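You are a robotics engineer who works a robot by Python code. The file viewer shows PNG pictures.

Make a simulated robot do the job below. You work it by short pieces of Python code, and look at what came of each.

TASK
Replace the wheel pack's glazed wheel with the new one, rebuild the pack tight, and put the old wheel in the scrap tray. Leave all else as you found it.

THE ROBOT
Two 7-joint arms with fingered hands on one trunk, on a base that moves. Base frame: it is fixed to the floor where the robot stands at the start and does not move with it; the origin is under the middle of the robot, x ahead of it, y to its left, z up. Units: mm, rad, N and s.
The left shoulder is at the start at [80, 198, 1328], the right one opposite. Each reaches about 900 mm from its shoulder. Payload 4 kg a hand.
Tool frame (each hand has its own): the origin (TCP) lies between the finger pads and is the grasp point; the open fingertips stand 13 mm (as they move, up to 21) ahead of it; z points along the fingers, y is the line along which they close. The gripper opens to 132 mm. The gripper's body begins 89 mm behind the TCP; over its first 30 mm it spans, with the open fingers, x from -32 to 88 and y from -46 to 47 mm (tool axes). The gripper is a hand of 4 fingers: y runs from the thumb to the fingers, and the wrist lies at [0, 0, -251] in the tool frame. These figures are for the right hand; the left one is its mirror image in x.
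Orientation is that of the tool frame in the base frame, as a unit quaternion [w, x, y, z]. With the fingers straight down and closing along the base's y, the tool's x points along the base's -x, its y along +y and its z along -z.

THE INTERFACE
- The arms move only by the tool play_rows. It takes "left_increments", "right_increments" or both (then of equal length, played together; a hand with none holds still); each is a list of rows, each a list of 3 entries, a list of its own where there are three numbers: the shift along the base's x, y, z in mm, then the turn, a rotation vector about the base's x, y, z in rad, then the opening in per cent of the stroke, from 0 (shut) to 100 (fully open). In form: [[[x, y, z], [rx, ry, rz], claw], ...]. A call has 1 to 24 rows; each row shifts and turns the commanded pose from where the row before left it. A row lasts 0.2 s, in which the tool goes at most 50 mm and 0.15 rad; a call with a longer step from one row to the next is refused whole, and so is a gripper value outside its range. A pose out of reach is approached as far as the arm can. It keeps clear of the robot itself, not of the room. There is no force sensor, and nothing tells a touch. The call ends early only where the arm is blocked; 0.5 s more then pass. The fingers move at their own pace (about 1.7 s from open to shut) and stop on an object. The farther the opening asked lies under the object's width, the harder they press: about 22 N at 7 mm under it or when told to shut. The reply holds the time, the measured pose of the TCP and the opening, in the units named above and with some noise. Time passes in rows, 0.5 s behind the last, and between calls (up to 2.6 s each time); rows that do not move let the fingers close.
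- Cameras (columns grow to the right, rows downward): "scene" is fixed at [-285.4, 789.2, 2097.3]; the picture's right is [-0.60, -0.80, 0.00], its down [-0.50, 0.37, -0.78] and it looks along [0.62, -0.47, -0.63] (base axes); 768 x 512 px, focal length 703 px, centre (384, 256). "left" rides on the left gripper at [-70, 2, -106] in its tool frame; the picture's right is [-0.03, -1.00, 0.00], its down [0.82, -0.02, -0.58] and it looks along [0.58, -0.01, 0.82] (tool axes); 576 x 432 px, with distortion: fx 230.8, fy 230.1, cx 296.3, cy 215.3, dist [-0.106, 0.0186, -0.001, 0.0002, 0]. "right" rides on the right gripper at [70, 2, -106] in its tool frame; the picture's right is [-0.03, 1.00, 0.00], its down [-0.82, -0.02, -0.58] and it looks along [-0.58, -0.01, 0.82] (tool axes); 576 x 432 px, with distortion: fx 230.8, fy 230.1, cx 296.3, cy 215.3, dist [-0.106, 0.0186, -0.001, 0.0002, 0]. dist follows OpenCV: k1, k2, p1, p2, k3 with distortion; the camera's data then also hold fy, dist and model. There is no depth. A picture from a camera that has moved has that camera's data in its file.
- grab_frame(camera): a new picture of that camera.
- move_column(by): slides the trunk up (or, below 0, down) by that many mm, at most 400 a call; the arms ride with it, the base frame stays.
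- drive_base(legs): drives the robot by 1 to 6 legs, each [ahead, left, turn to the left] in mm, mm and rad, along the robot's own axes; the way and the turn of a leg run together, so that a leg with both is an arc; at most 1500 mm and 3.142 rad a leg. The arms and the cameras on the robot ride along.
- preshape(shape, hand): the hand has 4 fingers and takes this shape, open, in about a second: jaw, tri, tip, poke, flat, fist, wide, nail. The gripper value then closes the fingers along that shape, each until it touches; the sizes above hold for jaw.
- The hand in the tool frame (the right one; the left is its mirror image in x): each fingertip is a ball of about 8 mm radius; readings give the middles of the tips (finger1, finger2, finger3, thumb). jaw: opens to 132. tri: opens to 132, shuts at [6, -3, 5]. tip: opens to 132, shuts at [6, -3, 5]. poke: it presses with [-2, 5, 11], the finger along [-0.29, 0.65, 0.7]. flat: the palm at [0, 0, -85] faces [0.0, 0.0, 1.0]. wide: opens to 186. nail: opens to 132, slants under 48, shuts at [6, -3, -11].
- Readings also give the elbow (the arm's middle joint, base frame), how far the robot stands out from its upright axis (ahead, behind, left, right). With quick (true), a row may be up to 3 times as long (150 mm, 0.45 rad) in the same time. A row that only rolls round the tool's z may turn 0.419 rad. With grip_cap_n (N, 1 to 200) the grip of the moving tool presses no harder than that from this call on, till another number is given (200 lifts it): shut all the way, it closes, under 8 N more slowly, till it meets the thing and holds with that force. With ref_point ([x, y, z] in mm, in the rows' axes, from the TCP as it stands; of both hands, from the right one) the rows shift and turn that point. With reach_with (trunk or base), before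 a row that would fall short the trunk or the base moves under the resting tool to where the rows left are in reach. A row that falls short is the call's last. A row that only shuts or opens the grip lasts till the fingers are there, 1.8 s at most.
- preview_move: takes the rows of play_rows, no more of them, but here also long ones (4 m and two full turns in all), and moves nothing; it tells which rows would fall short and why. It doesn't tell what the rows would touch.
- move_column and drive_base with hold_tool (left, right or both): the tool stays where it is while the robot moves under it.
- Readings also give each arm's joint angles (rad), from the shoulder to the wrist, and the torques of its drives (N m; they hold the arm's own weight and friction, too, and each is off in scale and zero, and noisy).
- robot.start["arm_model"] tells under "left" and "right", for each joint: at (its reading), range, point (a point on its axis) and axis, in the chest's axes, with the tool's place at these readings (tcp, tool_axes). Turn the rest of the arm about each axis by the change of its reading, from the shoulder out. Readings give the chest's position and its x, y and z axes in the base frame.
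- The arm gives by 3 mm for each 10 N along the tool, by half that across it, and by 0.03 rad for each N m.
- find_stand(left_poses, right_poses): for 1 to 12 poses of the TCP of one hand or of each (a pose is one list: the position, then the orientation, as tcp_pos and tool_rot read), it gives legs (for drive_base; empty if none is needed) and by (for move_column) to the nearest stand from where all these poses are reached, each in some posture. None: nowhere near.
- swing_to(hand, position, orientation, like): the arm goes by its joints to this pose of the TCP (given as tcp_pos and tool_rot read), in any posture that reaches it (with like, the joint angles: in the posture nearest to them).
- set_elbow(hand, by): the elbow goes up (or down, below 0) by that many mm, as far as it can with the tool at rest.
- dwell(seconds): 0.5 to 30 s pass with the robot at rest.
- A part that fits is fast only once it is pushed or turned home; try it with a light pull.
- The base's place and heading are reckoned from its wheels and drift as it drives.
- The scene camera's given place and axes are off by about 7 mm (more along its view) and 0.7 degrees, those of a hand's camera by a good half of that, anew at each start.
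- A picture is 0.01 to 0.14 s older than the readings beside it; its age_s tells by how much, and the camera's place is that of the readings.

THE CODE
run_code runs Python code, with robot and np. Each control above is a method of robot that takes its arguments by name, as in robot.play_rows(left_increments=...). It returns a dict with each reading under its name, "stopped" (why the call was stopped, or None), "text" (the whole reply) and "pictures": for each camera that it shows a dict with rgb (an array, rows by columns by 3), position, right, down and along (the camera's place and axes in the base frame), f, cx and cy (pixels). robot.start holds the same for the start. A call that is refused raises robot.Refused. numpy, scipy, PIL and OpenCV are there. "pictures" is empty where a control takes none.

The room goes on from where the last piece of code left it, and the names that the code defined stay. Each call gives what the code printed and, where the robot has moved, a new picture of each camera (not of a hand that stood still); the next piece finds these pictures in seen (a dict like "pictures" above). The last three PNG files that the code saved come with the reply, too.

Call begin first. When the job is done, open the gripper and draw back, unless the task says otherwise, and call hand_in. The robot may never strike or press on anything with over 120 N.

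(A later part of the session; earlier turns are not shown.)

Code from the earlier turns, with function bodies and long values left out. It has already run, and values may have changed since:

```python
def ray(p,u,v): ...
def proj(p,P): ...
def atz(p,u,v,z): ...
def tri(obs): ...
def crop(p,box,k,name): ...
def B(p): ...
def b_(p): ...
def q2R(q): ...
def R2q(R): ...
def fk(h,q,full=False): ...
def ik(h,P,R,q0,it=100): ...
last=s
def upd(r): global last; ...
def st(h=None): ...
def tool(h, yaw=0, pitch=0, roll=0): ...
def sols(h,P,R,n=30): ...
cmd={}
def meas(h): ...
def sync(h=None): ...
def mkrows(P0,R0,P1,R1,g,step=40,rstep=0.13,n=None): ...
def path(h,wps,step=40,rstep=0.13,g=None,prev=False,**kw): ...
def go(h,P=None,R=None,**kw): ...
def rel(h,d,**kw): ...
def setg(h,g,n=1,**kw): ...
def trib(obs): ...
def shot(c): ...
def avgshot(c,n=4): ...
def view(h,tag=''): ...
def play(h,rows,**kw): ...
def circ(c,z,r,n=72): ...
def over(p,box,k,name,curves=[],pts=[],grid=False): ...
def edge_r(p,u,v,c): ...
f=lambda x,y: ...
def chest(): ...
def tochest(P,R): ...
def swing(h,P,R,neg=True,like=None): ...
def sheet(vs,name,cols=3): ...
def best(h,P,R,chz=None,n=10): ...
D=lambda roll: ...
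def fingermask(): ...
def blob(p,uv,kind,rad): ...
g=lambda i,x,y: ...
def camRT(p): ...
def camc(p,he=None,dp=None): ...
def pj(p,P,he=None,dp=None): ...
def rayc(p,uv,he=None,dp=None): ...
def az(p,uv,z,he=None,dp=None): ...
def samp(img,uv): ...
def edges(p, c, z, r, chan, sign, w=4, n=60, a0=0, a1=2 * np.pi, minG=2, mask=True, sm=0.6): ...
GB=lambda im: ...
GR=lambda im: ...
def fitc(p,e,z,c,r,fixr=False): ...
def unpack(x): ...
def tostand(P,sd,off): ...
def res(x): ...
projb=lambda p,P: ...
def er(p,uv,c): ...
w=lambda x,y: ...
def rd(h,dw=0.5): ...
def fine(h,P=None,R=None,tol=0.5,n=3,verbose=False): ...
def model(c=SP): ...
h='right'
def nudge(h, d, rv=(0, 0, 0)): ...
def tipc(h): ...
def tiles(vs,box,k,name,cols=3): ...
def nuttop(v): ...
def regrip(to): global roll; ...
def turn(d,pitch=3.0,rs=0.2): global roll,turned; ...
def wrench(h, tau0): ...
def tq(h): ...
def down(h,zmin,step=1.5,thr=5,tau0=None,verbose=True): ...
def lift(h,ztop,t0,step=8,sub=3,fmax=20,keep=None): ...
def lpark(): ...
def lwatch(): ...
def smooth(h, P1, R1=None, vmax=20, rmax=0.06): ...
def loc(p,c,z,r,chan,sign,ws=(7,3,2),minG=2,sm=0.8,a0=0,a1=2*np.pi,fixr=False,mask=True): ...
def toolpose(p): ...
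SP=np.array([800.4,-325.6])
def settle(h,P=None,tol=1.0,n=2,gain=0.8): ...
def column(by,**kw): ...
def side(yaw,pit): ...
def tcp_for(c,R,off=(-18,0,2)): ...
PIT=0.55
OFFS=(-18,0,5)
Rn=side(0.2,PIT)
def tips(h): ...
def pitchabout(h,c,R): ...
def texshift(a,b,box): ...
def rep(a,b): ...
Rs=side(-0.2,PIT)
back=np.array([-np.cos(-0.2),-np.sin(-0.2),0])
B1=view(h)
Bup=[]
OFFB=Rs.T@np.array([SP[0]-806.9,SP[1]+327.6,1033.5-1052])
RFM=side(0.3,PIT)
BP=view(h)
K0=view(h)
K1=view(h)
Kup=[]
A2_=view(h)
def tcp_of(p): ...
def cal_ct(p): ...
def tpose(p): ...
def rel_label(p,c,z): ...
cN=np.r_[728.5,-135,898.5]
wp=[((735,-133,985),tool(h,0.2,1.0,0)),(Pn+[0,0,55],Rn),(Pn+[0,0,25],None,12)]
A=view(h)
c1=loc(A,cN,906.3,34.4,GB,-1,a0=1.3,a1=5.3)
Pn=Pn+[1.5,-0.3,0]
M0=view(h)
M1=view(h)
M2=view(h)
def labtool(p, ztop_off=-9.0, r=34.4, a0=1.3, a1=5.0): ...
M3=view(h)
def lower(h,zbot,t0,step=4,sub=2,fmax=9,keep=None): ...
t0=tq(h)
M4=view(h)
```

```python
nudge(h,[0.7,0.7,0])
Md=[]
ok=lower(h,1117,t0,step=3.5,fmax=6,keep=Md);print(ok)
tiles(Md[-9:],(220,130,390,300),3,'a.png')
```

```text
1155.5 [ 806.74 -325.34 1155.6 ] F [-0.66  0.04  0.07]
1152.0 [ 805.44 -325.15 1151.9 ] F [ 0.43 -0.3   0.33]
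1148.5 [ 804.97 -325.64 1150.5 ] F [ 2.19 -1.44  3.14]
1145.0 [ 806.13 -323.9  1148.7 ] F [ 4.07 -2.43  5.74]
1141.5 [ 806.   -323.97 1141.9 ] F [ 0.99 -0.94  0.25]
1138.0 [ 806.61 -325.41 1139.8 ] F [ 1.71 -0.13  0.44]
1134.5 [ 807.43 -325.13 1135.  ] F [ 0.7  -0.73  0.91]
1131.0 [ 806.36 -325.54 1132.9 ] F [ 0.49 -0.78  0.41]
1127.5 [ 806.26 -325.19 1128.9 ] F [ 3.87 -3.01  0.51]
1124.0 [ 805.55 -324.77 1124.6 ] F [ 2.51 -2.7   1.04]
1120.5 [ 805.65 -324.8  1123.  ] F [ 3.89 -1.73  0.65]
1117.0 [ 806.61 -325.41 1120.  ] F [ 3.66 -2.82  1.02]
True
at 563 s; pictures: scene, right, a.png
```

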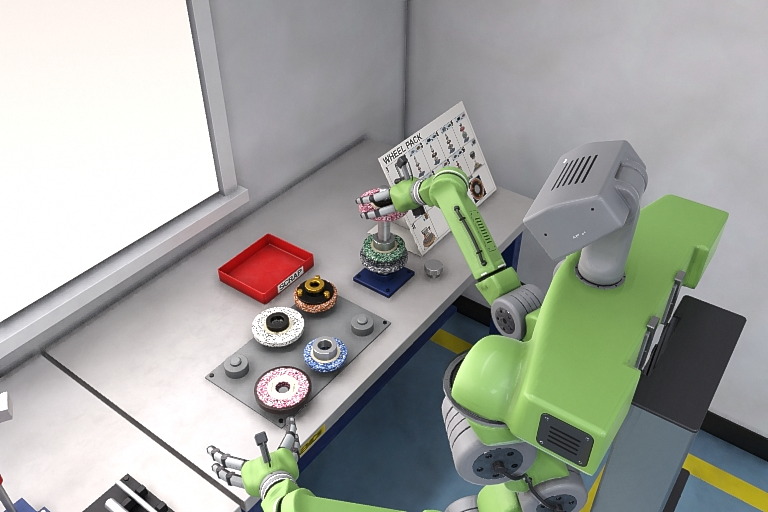

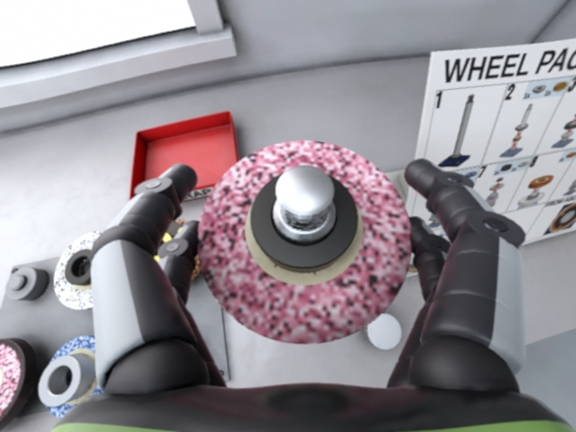

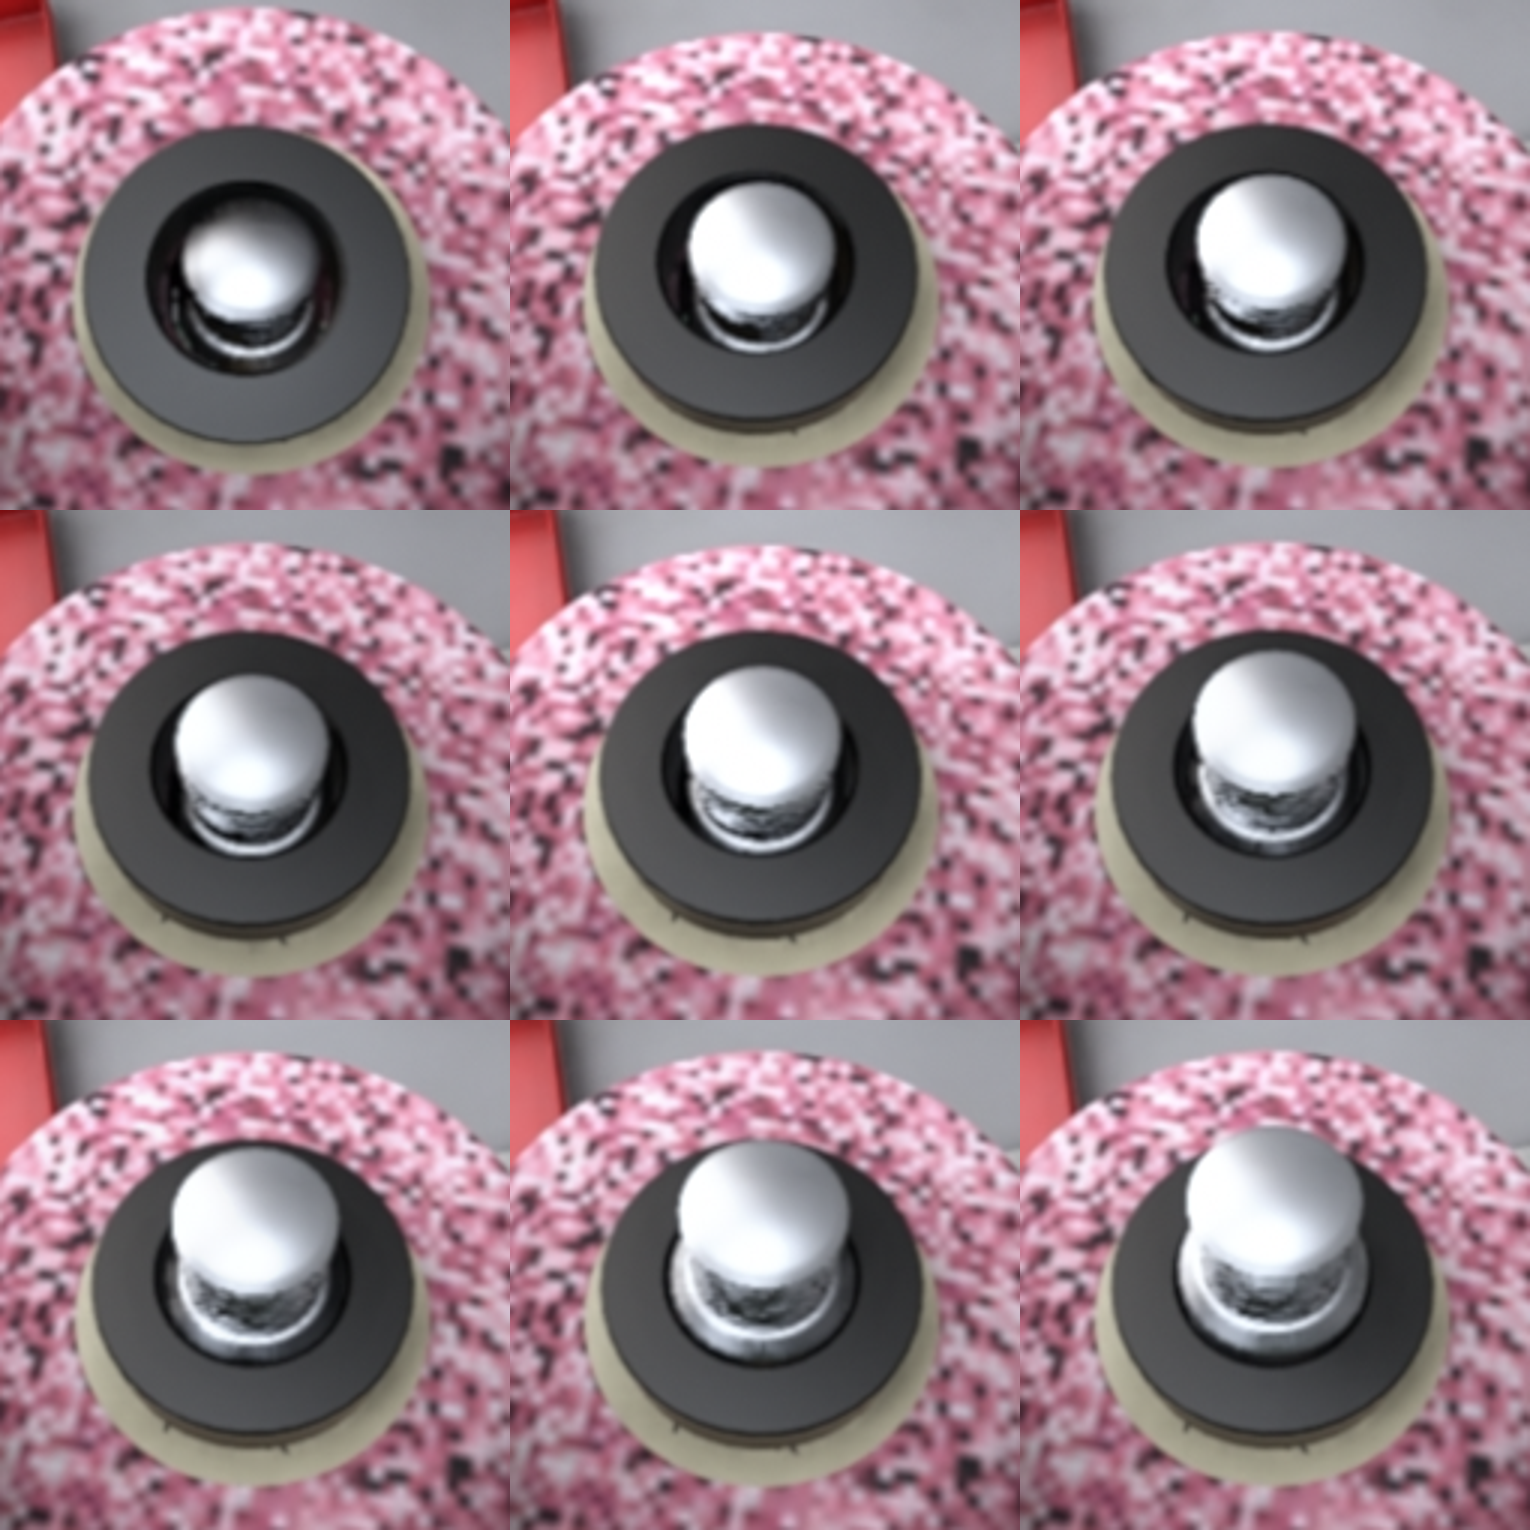

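```python
nudge(h,[0.8,-0.4,0])
ok=lower(h,1028,t0,step=11,sub=3,fmax=6);print(ok)
if ok: print(down(h,1010,step=1.5,thr=6))
M5=view(h)
tiles([K0,M5],(160,120,450,380),2.8,'a.png')
```

```text
1106.0 [ 806.93 -324.35 1108.4 ] F [ 3.22 -2.25 -0.8 ]
1095.0 [ 806.36 -325.54 1096.6 ] F [ 1.35 -1.68 -0.51]
1084.0 [ 807.42 -325.86 1087.6 ] F [ 1.86 -1.6  -0.33]
1073.0 [ 806.41 -325.03 1076.1 ] F [ 0.52 -0.35 -0.43]
1062.0 [ 805.9  -324.67 1065.8 ] F [ 2.01 -1.17 -0.16]
1051.0 [ 805.46 -324.74 1054.  ] F [ 3.17 -1.89 -0.94]
1040.0 [ 806.49 -325.47 1043.  ] F [ 4.09 -2.28 -0.96]
1029.0 [ 806.62 -324.68 1031.1 ] F [ 2.69 -1.15 -1.32]
1028.0 [ 805.03 -325.45 1029.6 ] F [ 3.86 -1.69 -1.57]
True
cmd z 1025.0 [ 806.   -326.05 1028.2 ] F [ 4.17 -0.72 -1.17]
cmd z 1023.5 [ 806.38 -325.13 1027.2 ] F [ 2.87 -1.18 -0.17]
cmd z 1022.0 [ 805.96 -325.83 1025.6 ] F [ 0.92 -0.05  0.1 ]
cmd z 1020.5 [ 807.6 -325.6 1025.4] F [ 2.52 -0.46  1.08]
cmd z 1019.0 [ 807.47 -325.35 1025.3 ] F [ 4.59 -1.99  2.78]
cmd z 1017.5 [ 807.43 -325.13 1025.1 ] F [ 2.13 -3.3   6.82]
True
at 577 s; pictures: scene, right, a.png
```

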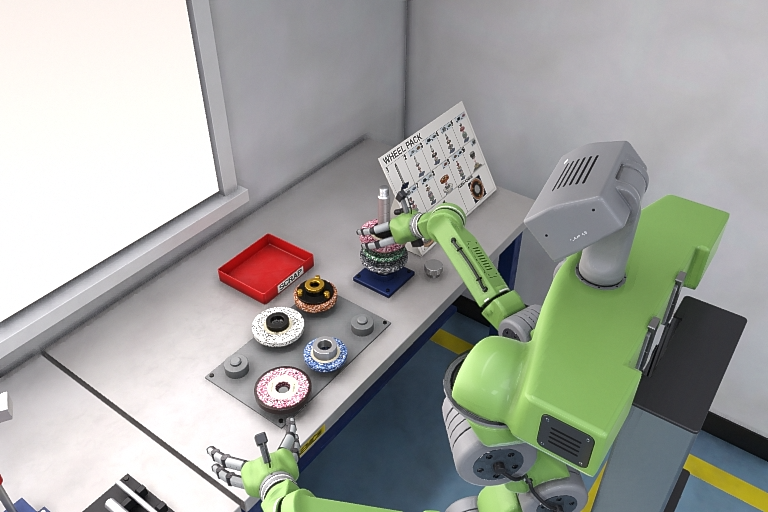

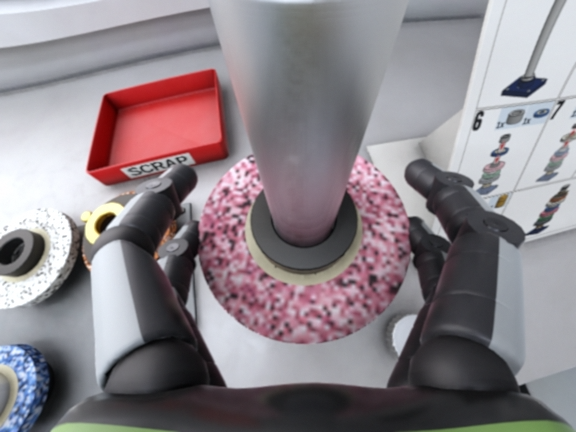

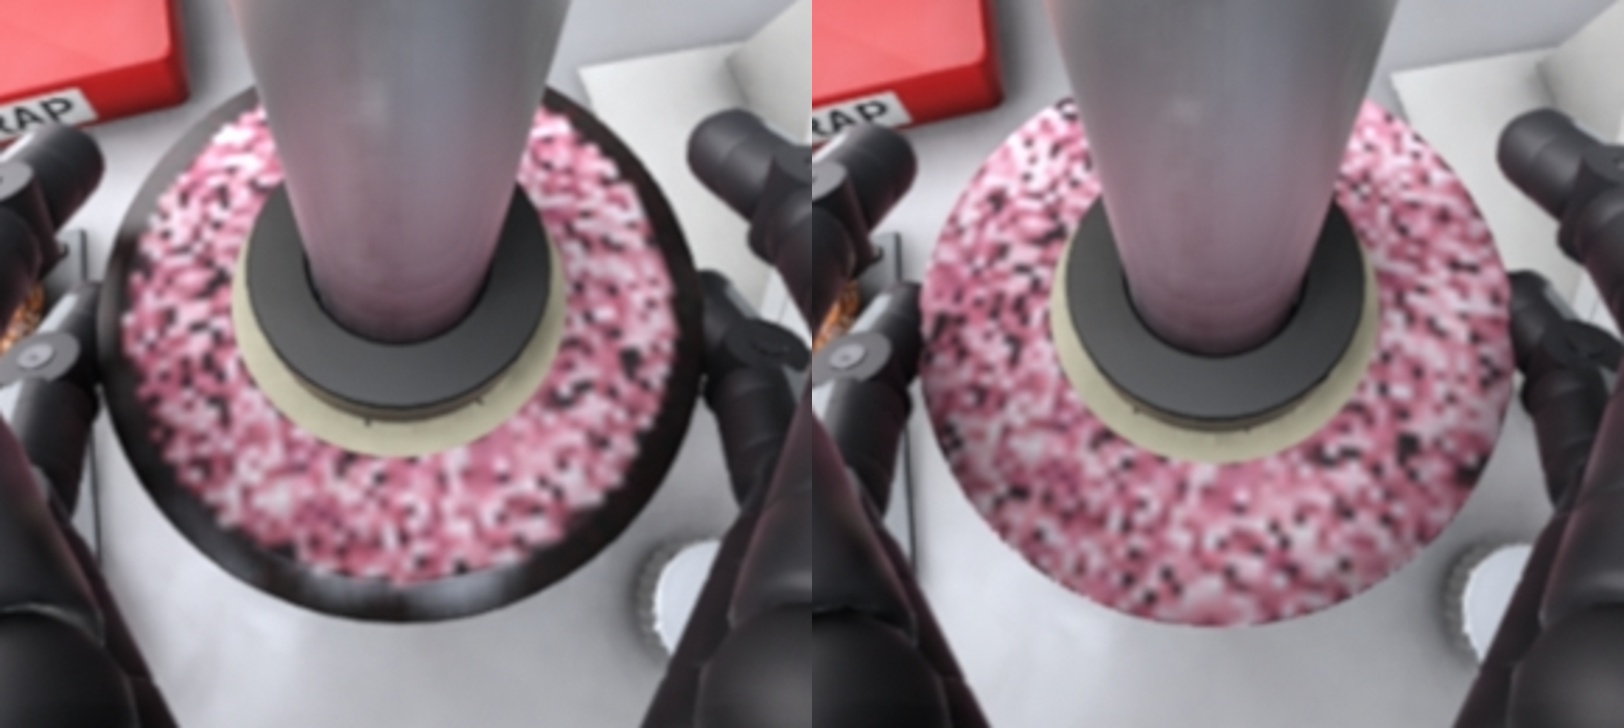

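```python
rel(h,[0,0,3]);setg(h,100)
rel(h,[0,0,25],step=6);M6=view(h)
print(loc(M6,SP,1012,34.4,GB,-1,a0=1.5,a1=4.5),tpose(M6)[0])
cBl=np.r_[BP['pose'][0][:2]+(RFM@OFFB)[:2],897.5];print(cBl)
Pbl=tcp_for(cBl,RFM,OFFS)
P=cmd[h][0]
wp=[(P+back*50+[0,0,8],None,15),(P+back*125+[0,0,20],None),((690,-140,1060),side(0,PIT)),(Pbl+[0,0,90],RFM),(Pbl+[0,0,25],None,12)]
path(h,wp[:1]);M7=view(h)
path(h,wp[1:],step=25,g=86);settle(h)
A=view(h)
c1=loc(A,cBl,903.5,34.4,GB,-1,a0=2.2,a1=4.7,mask=False);print(c1,tpose(A)[0])
over(A,(190,130,420,350),4,'a.png',curves=[circ(c1[0],903.5,c1[0][2]),circ(c1[0],929,27.5),circ(c1[0],903.5,50)])
over(M7,(170,30,430,330),3,'b.png',curves=[circ(SP,1027,27.5),circ(SP,1012,62.5)])
```

```text
(array([ 800.54, -324.21,   34.42]), np.float64(0.06133902948235459), 72) [ 804.84 -325.49 1050.88]
[726.13   5.38 897.5 ]
STOPPED stopped in row 8 (right hand): the arm was blocked (arm near the robot's body); the commanded pose is now the measured one
["stopped in row 8 (right hand): the arm was blocked (arm near the robot's body); the commanded pose is now the measured one"]
right pos(bench) [ 684.48 -248.41 1065.7 ] x [ 0.52 -0.07  0.85] z [ 0.84 -0.12 -0.52] w 112.1 q [ 0.3  -0.72  1.3   1.61  0.54 -1.4   1.83] elbow [ 213.26 -140.42 1050.8 ]
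t 583.5 base [95.6, 91.8, 0.309] chest [ 119.26   59.49 1295.9 ] [-705.0, 135.0]
Traceback (most recent call last):
  File "code80", line 10, in <module>
    path(h,wp[1:],step=25,g=86);settle(h)
    ~~~~^^^^^^^^^^^^^^^^^^^^^^^
  File "code6", line 27, in path
    ok=play(h,rows,**kw)
  File "code16", line 6, in play
    print([l for l in r['text'].split('\n') if 'short' in l or 'stop' in l or 'block' in l]);sync(h);st(h);raise RuntimeError('move fell short')
                                                                                                           ^^^^^^^^^^^^^^^^^^^^^^^^^^^^^^^^^^^^^
RuntimeError: move fell short
at 584 s; pictures: scene, right
```

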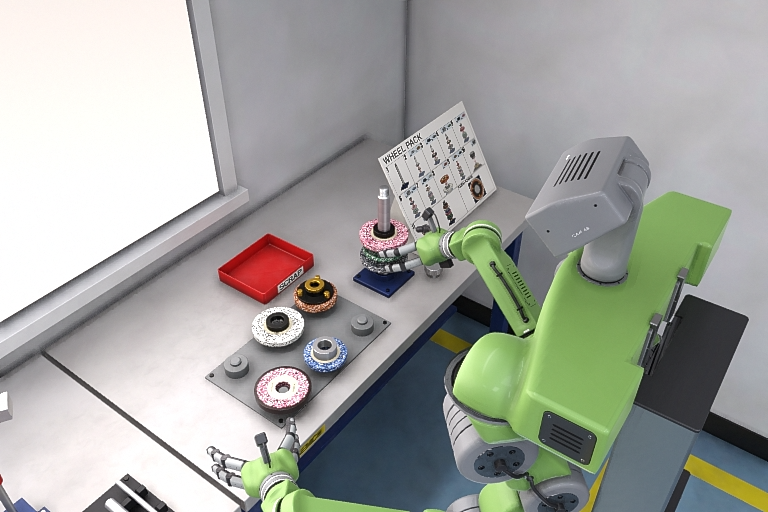

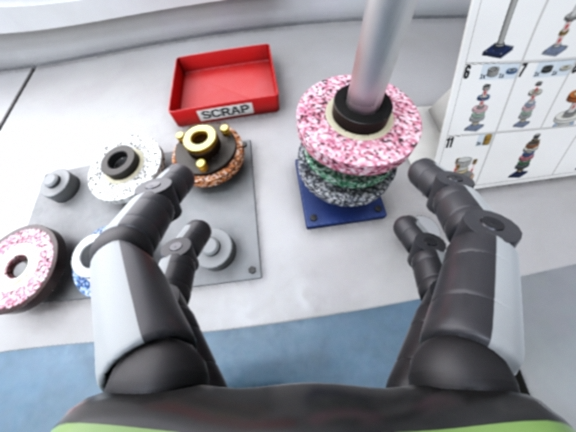

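```python
upd(robot.set_elbow(hand='right',by=-30));sync();st(h)
wp=[((745,-150,1065),side(0,PIT)),(Pbl+[10,0,90],RFM),(Pbl+[0,0,25],None,12)]
r=path(h,wp,prev=True)
path(h,wp,step=25,g=86);settle(h)
A=view(h);st(h)
c1=loc(A,cBl,903.5,34.4,GB,-1,a0=2.2,a1=4.7,mask=False);print(c1,tpose(A)[0])
over(A,(190,130,420,350),4,'a.png',curves=[circ(c1[0],903.5,c1[0][2]),circ(c1[0],929,27.5),circ(c1[0],903.5,50)])
over(M7,(170,30,430,330),3,'b.png',curves=[circ(SP,1027,27.5),circ(SP,1012,62.5)])
```

```text
STOPPED stopped (left hand): the arm was blocked (arm near the robot's body); the commanded pose is now the measured one
right pos(bench) [ 683.76 -247.36 1067.6 ] x [ 0.51 -0.07  0.85] z [ 0.85 -0.12 -0.52] w 112.1 q [ 0.3  -0.66  1.25  1.66  0.56 -1.46  1.86] elbow [ 221.58 -142.94 1033.4 ]
t 584.5 base [95.6, 91.8, 0.309] chest [ 119.27   59.18 1288.  ] [-695.0, 145.0]
every row is in reach
right fingertips at the last pose, as now bent (base frame): [[747.0, 173.0, 950.0], [731.0, 162.0, 920.0], [658.0, 270.0, 920.0], [674.0, 281.0, 952.0]]
settled [730.59   7.4  940.2 ] [-0.58  1.64  1.61]
right pos(bench) [730.59   7.4  940.2 ] x [0.5  0.16 0.85] z [ 0.81  0.25 -0.52] w 112.1 q [-0.23 -0.5   0.99  1.38  0.33 -1.    1.76] elbow [ 233.05 -129.91 1014.3 ]
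t 590.2 base [95.6, 91.8, 0.309] chest [ 121.16   59.23 1293.3 ] [-705.0, 135.0]
(array([725.44,   7.28,  33.62]), np.float64(0.07223763620446633), 72) [730.12   6.31 939.59]
at 590 s; pictures: scene, right, a.png, b.png
```

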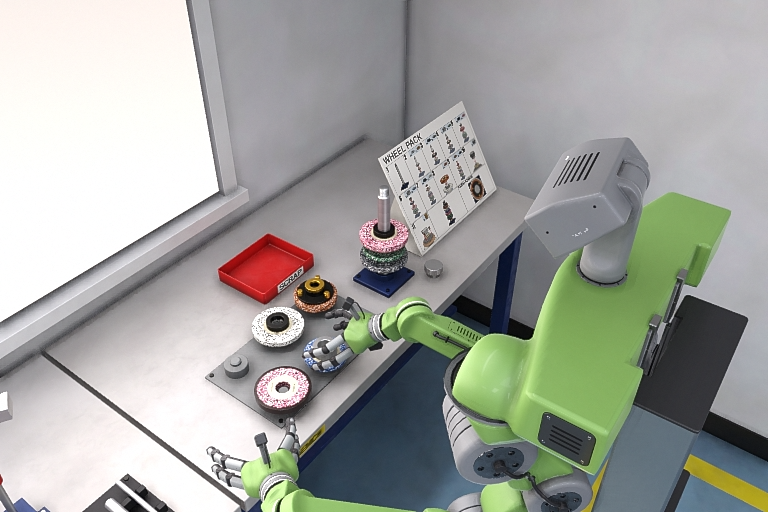

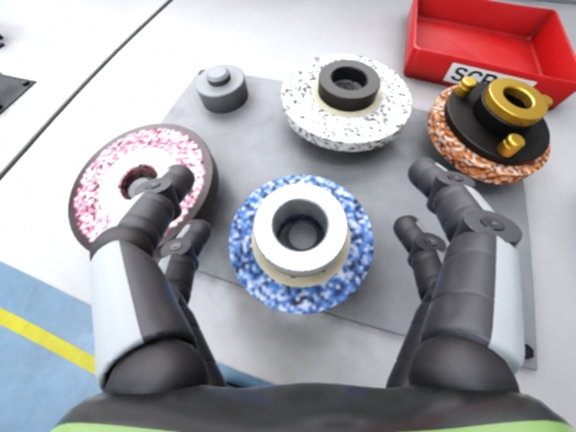

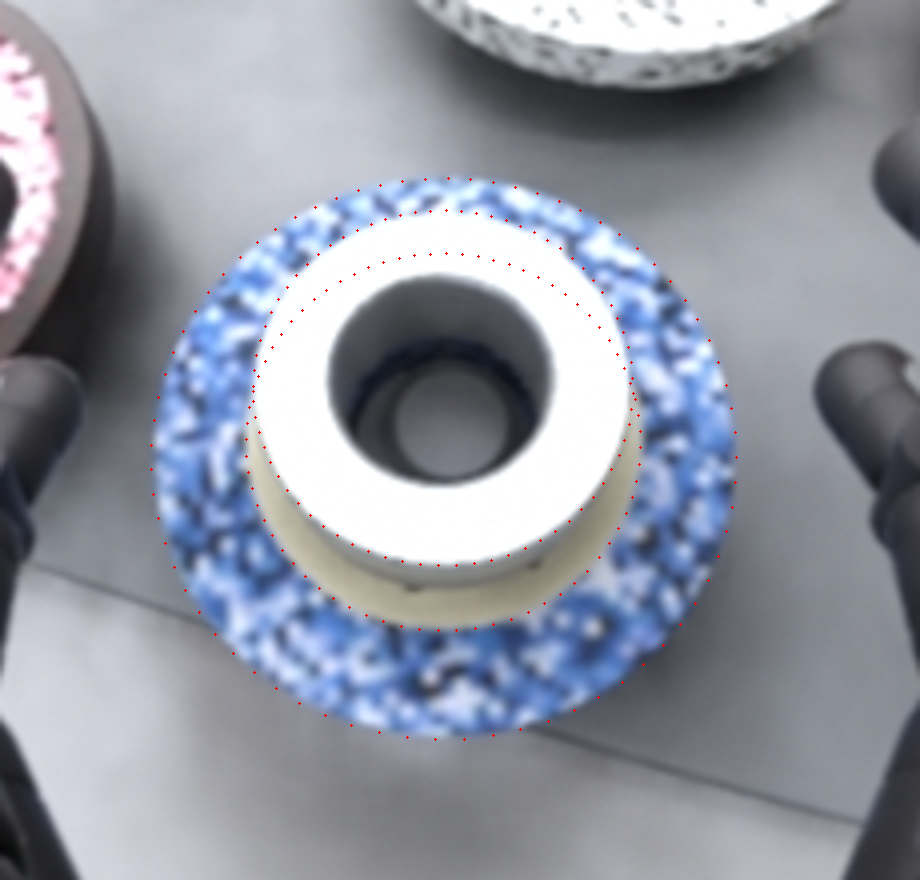

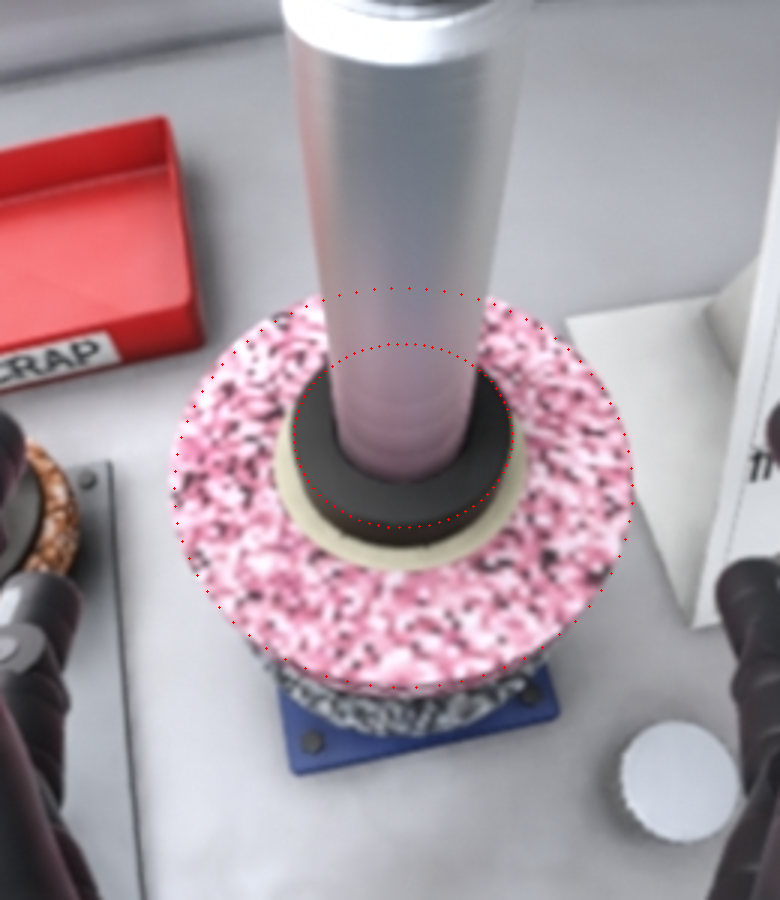

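```python
Pbl=Pbl+[-0.2,1.6,-1.2]
t0=tq(h)
go(h,Pbl,step=5);print(wrench(h,t0));settle(h)
setg(h,64);setg(h,64,n=2);print(last['right_grip_width'],*tips(h),sep='\n')
C0=view(h);t0=tq(h)
lift(h,Pbl[2]+14,t0,step=7)
smooth(h,Pbl+[10,0,120]);smooth(h,(770,-150,1200),side(0,PIT));smooth(h,(806,-326,1200),Rs);settle(h)
C2=view(h)
for p in [B1,Bup[3],Bup[-1],C0,C2]: print(labtool(p,-12,33.7,2.1,4.2),tpose(p)[0])
tiles([Bup[-1],C2],(200,130,410,330),3.8,'a.png')
```

```text
[-1.48 -0.56  0.73]
settled [731.02   8.11 914.1 ] [-0.58  1.64  1.61]
88.4
[[ 16.7  50.1   4.2]
 [-17.8  55.7   4.1]
 [-17.7 -55.3   5.3]
 [ 19.3 -50.2   5.2]]
[[758.22 -34.57 925.59]
 [742.57 -45.33 896.25]
 [710.34  60.89 895.78]
 [730.29  61.79 927.35]]
921.3 [730.58   9.08 919.  ] F [ 2.38  0.01 -5.72] tilt [-1.56  1.64  3.28]
928.3 [730.88  10.77 927.6 ] F [ 0.3   1.04 -4.06] tilt [-0.58  0.87  0.81]
settled [ 806.26 -327.6  1199.2 ] [0.6  2.04 0.07]
(array([-4.77,  3.52]), np.float64(34.30644804697864), np.float64(0.060619945448113555)) [ 805.   -327.73 1063.56]
(array([-4.78,  3.54]), np.float64(34.19861630568166), np.float64(0.05387338485036963)) [ 805.49 -328.4  1116.96]
(array([-4.52,  3.4 ]), np.float64(34.2647343565263), np.float64(0.09950958570453139)) [ 805.32 -329.71 1195.61]
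(array([-5.23, -0.06]), np.float64(34.50833071120637), np.float64(0.06289476988755638)) [730.47   8.76 913.48]
(array([-2.8 ,  3.98]), np.float64(36.48548248066975), np.float64(0.1207754746038745)) [ 805.78 -328.19 1199.57]
at 611 s; pictures: scene, right, a.png
```

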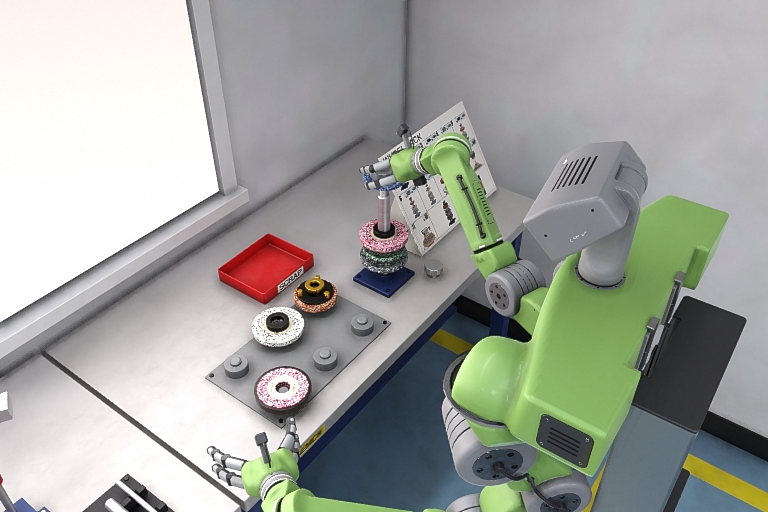

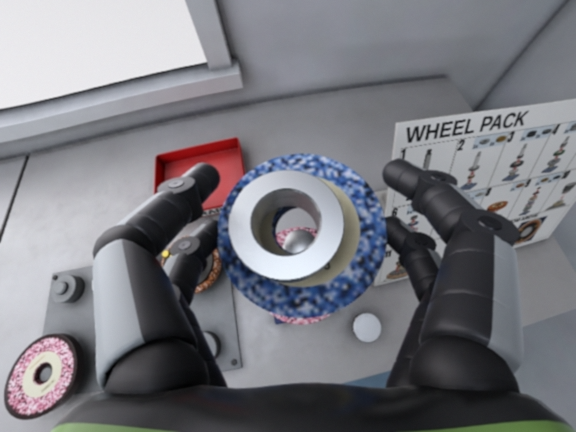

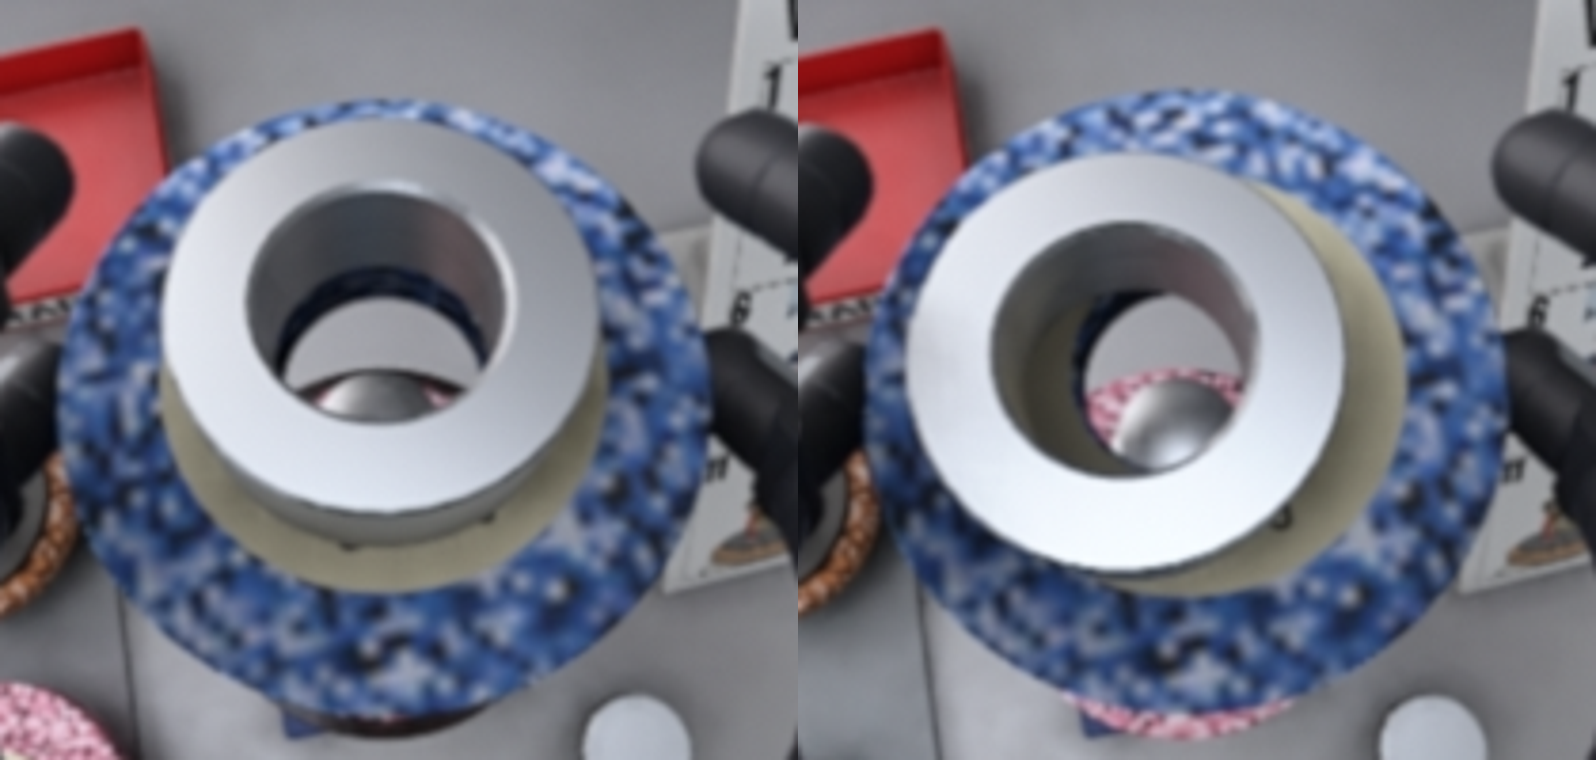

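```python
C3=view(h)
tiles([BP,C0,C2,C3],(200,130,410,330),3.3,'a.png',cols=2)
st();print(last['right_fingertips'])
```

```text
left pos(bench) [ 607.34  342.6  1019.6 ] x [-0.35  0.19 -0.92] z [ 0.81 -0.43 -0.39] w 132.0 q [ 0.74 -0.7   1.11  1.61  1.62 -1.77  1.08] elbow [ 186.74  250.64 1020.  ]
right pos(bench) [ 806.26 -327.6  1199.2 ] x [ 0.51 -0.1   0.85] z [ 0.83 -0.17 -0.52] w 88.6 q [ 0.37  0.07  1.37  0.95  0.63 -1.65  1.96] elbow [ 373.97 -200.06 1132.4 ]
t 611.3 base [95.6, 91.8, 0.309] chest [ 122.7    58.45 1287.3 ] [-701.0, 139.0]
[[16.7, 50.1, 4.2], [-18.2, 53.8, 5.2], [-17.7, -55.3, 5.3], [19.3, -50.2, 5.2]]
at 611 s; pictures: a.png
```

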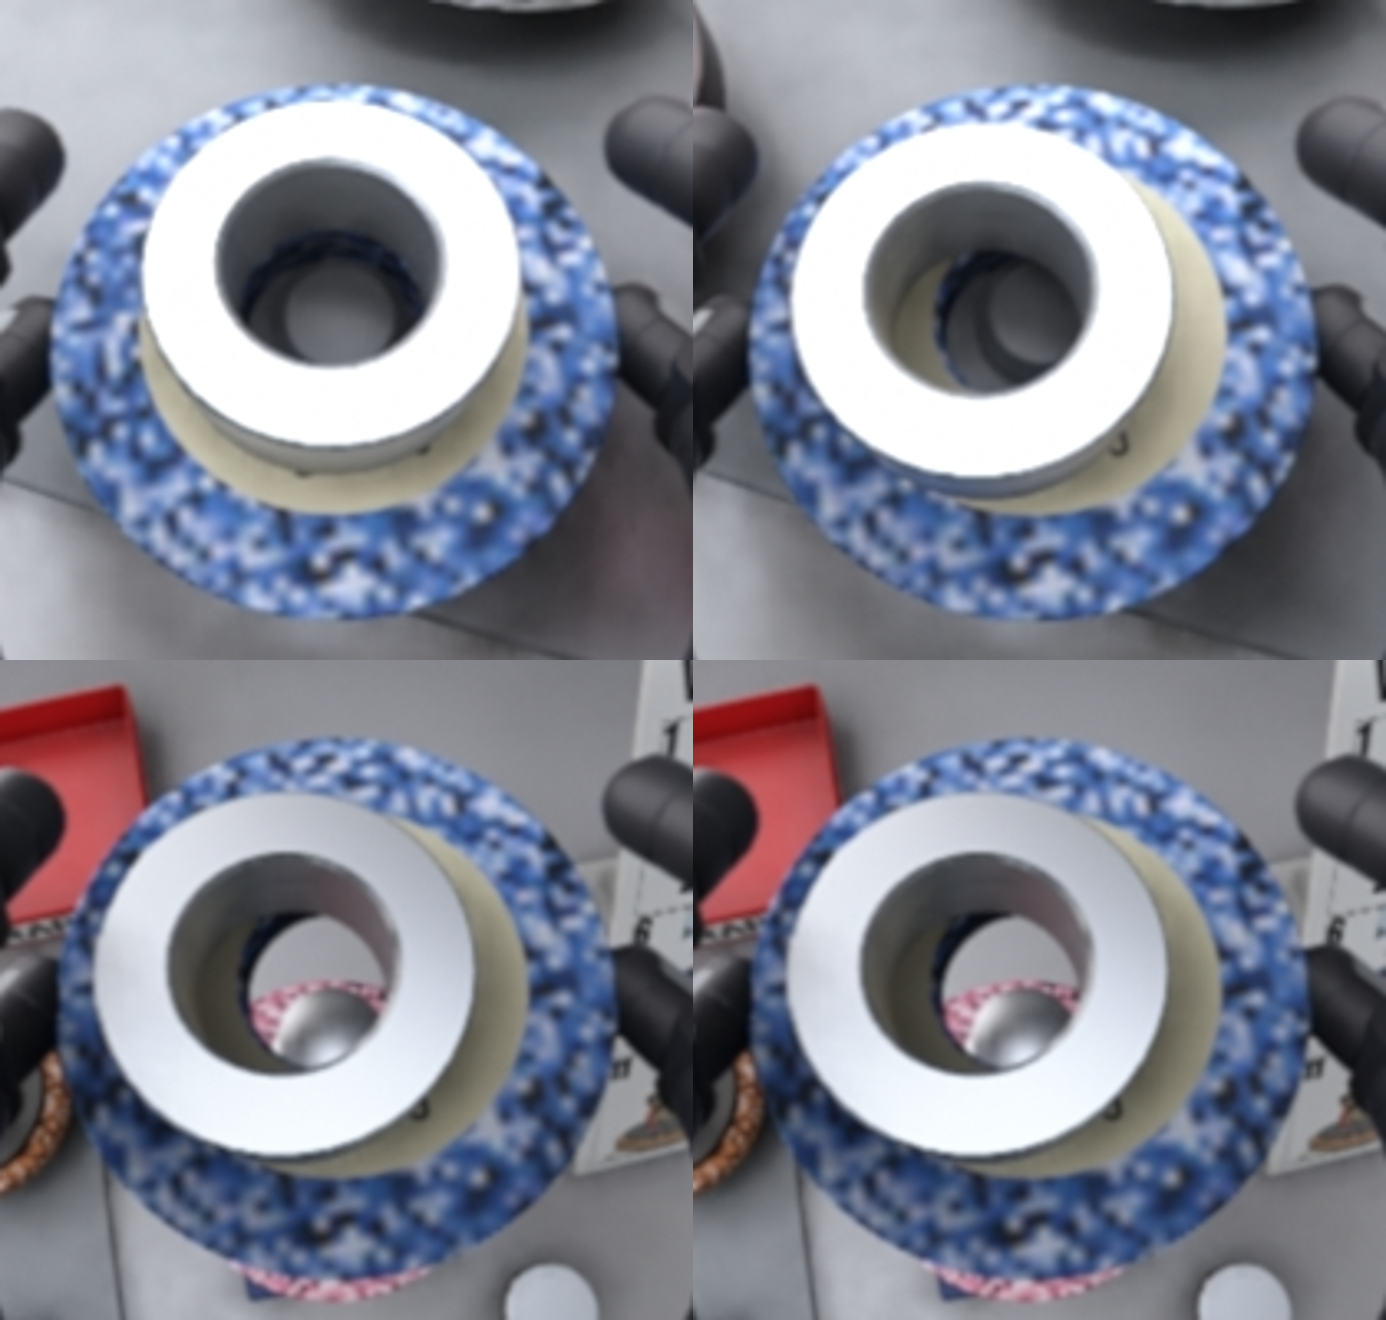

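```python
smooth(h,(770,-150,1200),side(0,PIT));
Pf=tcp_for(np.r_[728.3,6.3,896],RFM,OFFS)
smooth(h,Pf+[10,0,120],RFM);smooth(h,Pf+[0,0,20]);settle(h)
A=view(h)
smooth(h,Pf+[0,0,9],vmax=5)
print(down(h,Pf[2]-7,step=1.5,thr=4.5))
A2_=view(h)
tiles([A,A2_],(200,130,410,330),3.8,'a.png')
```

```text
STOPPED stopped in row 12 (left hand): the arm was blocked (arm near the robot's body); the commanded pose is now the measured one
["stopped in row 12 (left hand): the arm was blocked (arm near the robot's body); the commanded pose is now the measured one"]
right pos(bench) [ 777.18 -182.44 1197.6 ] x [ 0.52 -0.02  0.85] z [ 0.85 -0.03 -0.52] w 88.6 q [ 0.12 -0.18  1.51  1.14  0.59 -1.74  2.06] elbow [ 341.61 -152.01 1115.9 ]
t 614.1 base [95.6, 91.8, 0.309] chest [ 122.2   58.5 1282.9] [-697.0, 143.0]
Traceback (most recent call last):
  File "code84", line 2, in <module>
    smooth(h,(770,-150,1200),side(0,PIT));
    ~~~~~~^^^^^^^^^^^^^^^^^^^^^^^^^^^^^^^
  File "code48", line 17, in smooth
    play(h,[[(d*a).tolist(),(rv*a).tolist(),float(grip[h])] for a in w_]);cmd[h]=(P1,R1)
    ~~~~^^^^^^^^^^^^^^^^^^^^^^^^^^^^^^^^^^^^^^^^^^^^^^^^^^^^^^^^^^^^^^^^^
  File "code16", line 6, in play
    print([l for l in r['text'].split('\n') if 'short' in l or 'stop' in l or 'block' in l]);sync(h);st(h);raise RuntimeError('move fell short')
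                                                                                                           ^^^^^^^^^^^^^^^^^^^^^^^^^^^^^^^^^^^^^
RuntimeError: move fell short
at 614 s; pictures: scene, right
```

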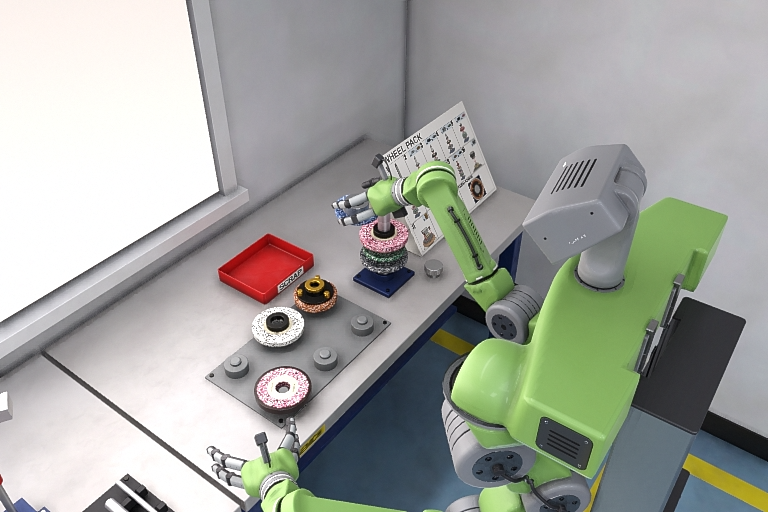

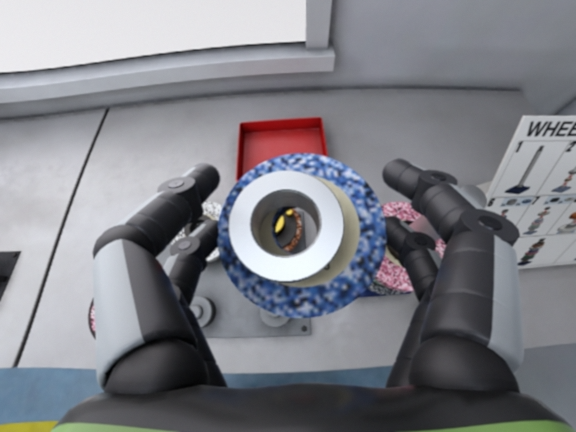

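```python
sync('left');LPARK=((700,390,1060),tool('left',-0.35,0.4))
go('left',*LPARK,step=15);st('left')
Pf=tcp_for(np.r_[728.3,6.3,896],RFM,OFFS)
smooth(h,(775,-130,1190),side(0,PIT))
smooth(h,Pf+[10,0,120],RFM);smooth(h,Pf+[0,0,20]);settle(h)
A=view(h)
smooth(h,Pf+[0,0,9],vmax=5)
print(down(h,Pf[2]-7,step=1.5,thr=4.5))
A2_=view(h);st()
tiles([A,A2_],(200,130,410,330),3.8,'a.png')
```

```text
left pos(bench) [ 699.02  390.39 1060.5 ] x [-0.36  0.13 -0.92] z [ 0.87 -0.32 -0.39] w 132.0 q [ 0.63 -0.4   1.15  1.38  1.39 -1.6   1.23] elbow [ 255.32  304.58 1030.3 ]
t 616.9 base [95.6, 91.8, 0.309] chest [ 121.65   59.81 1284.  ] [-693.0, 147.0]
settled [732.54   6.92 933.7 ] [ 6.62 -1.83  0.5 ]
cmd z 920.0 [731.8    9.65 919.6 ] F [-0.02 -2.21  0.39]
cmd z 918.5 [732.52   9.96 917.9 ] F [-1.04 -1.27  0.28]
cmd z 917.0 [731.98   9.91 917.5 ] F [ 0.9  -1.63  0.9 ]
cmd z 915.5 [732.22   9.32 915.1 ] F [-1.37 -0.83  2.05]
cmd z 914.0 [732.19   9.22 915.  ] F [-0.55 -0.01  2.08]
cmd z 912.5 [733.32   8.46 914.2 ] F [-1.31  0.17  5.22]
True
left pos(bench) [ 699.49  391.6  1061.1 ] x [-0.36  0.13 -0.92] z [ 0.87 -0.31 -0.39] w 132.0 q [ 0.63 -0.4   1.15  1.38  1.4  -1.61  1.24] elbow [ 258.95  304.84 1026.3 ]
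right pos(bench) [733.32   8.46 914.2 ] x [0.5  0.15 0.86] z [ 0.82  0.26 -0.52] w 88.6 q [-0.23 -0.52  1.02  1.33  0.32 -0.93  1.74] elbow [ 229.92 -128.86 1003.6 ]
t 631.1 base [95.6, 91.8, 0.309] chest [ 120.78   60.39 1277.7 ] [-689.0, 151.0]
at 631 s; pictures: scene, right, left, a.png
```

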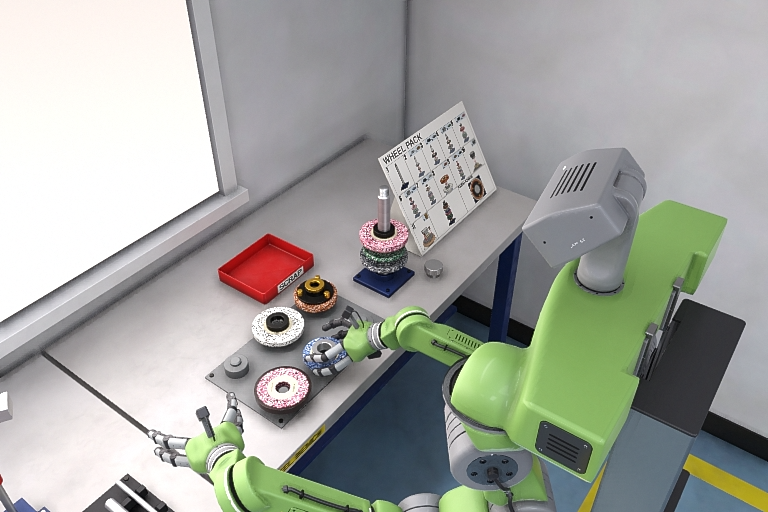

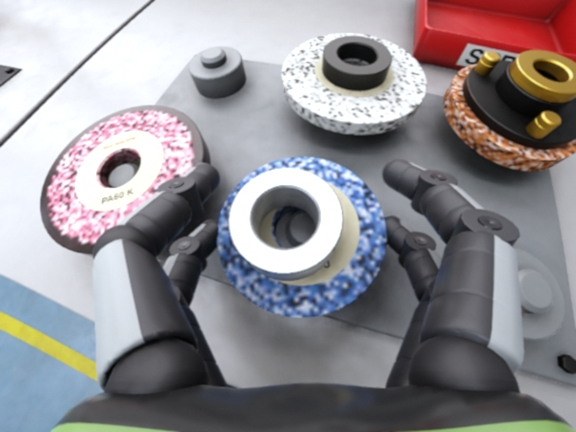

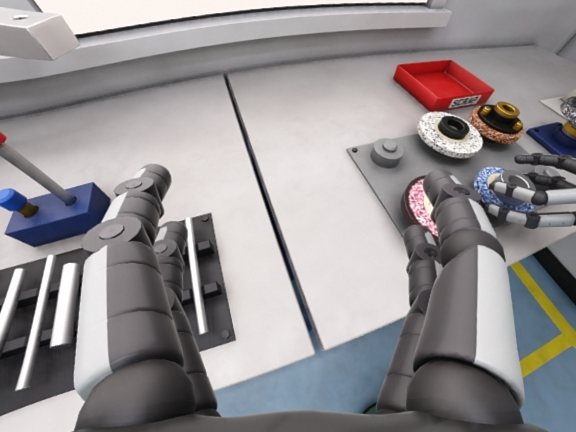

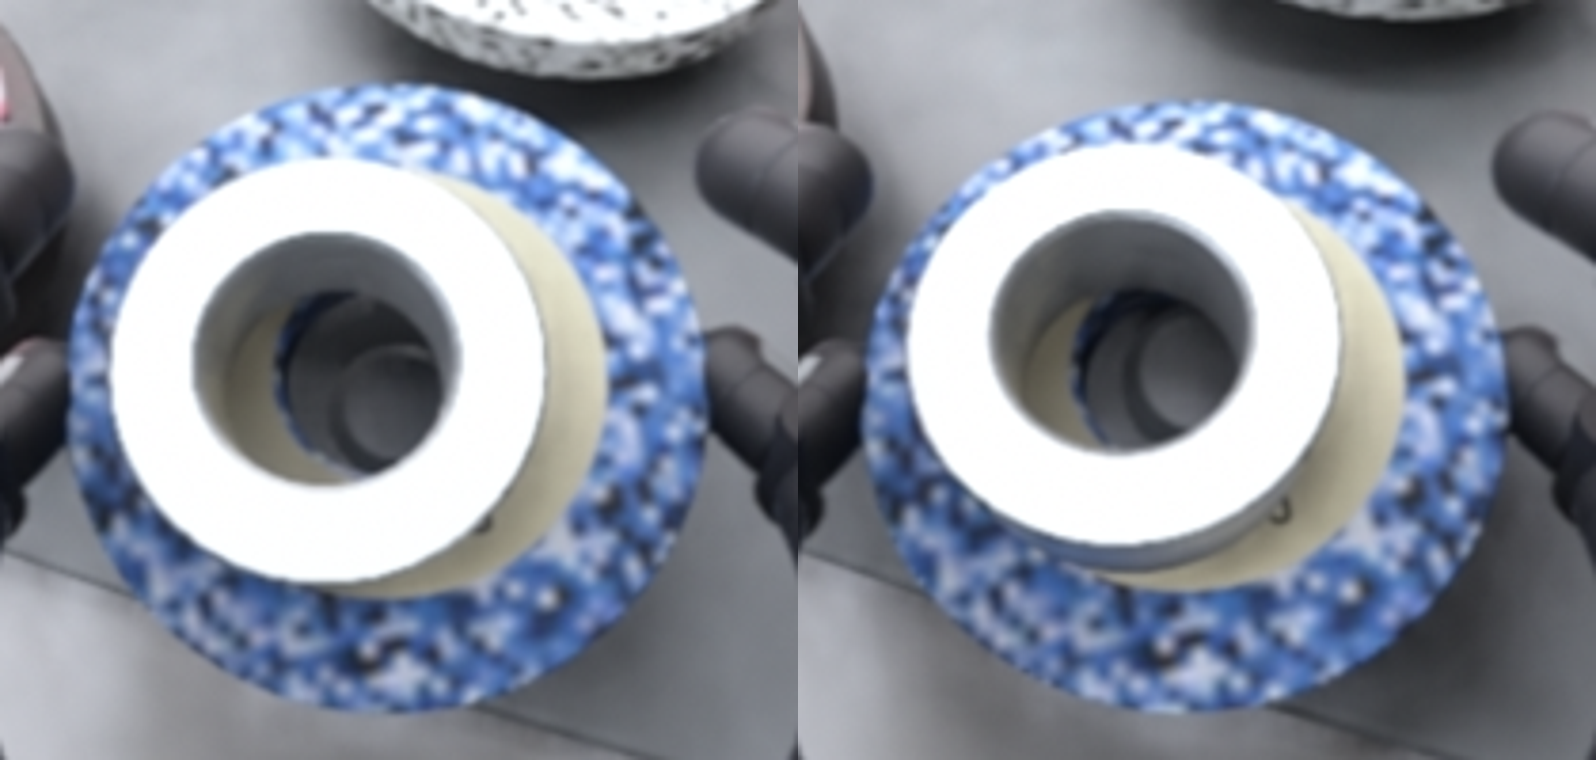

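```python
rel(h,[0,0,1.2]);setg(h,76);setg(h,82)
rel(h,[0,0,28],step=8);rd(h);A=view(h)
BW=lambda im:im[...,2]-im[...,0]
cw=loc(A,(727,9),903.5,34,GB,-1,a0=3.7,a1=5.6,mask=False,fixr=True);cs=loc(A,(720,15),928.5,27.5,GR,-1,mask=False,minG=8)
print(cw,cs,tpose(A)[0])
over(A,(190,130,420,350),4,'a.png',curves=[circ(cw[0],903.5,34),circ(cw[0],903.5,50),circ(cs[0],928.5,cs[0][2])])
```

```text
(array([728.87,   9.1 ,  34.  ]), np.float64(0.07434182096054087), 72) (array([722.82,  15.29,  27.43]), np.float64(0.1078623637893763), 65) [733.66   7.73 944.27]
at 638 s; pictures: scene, right, a.png
```

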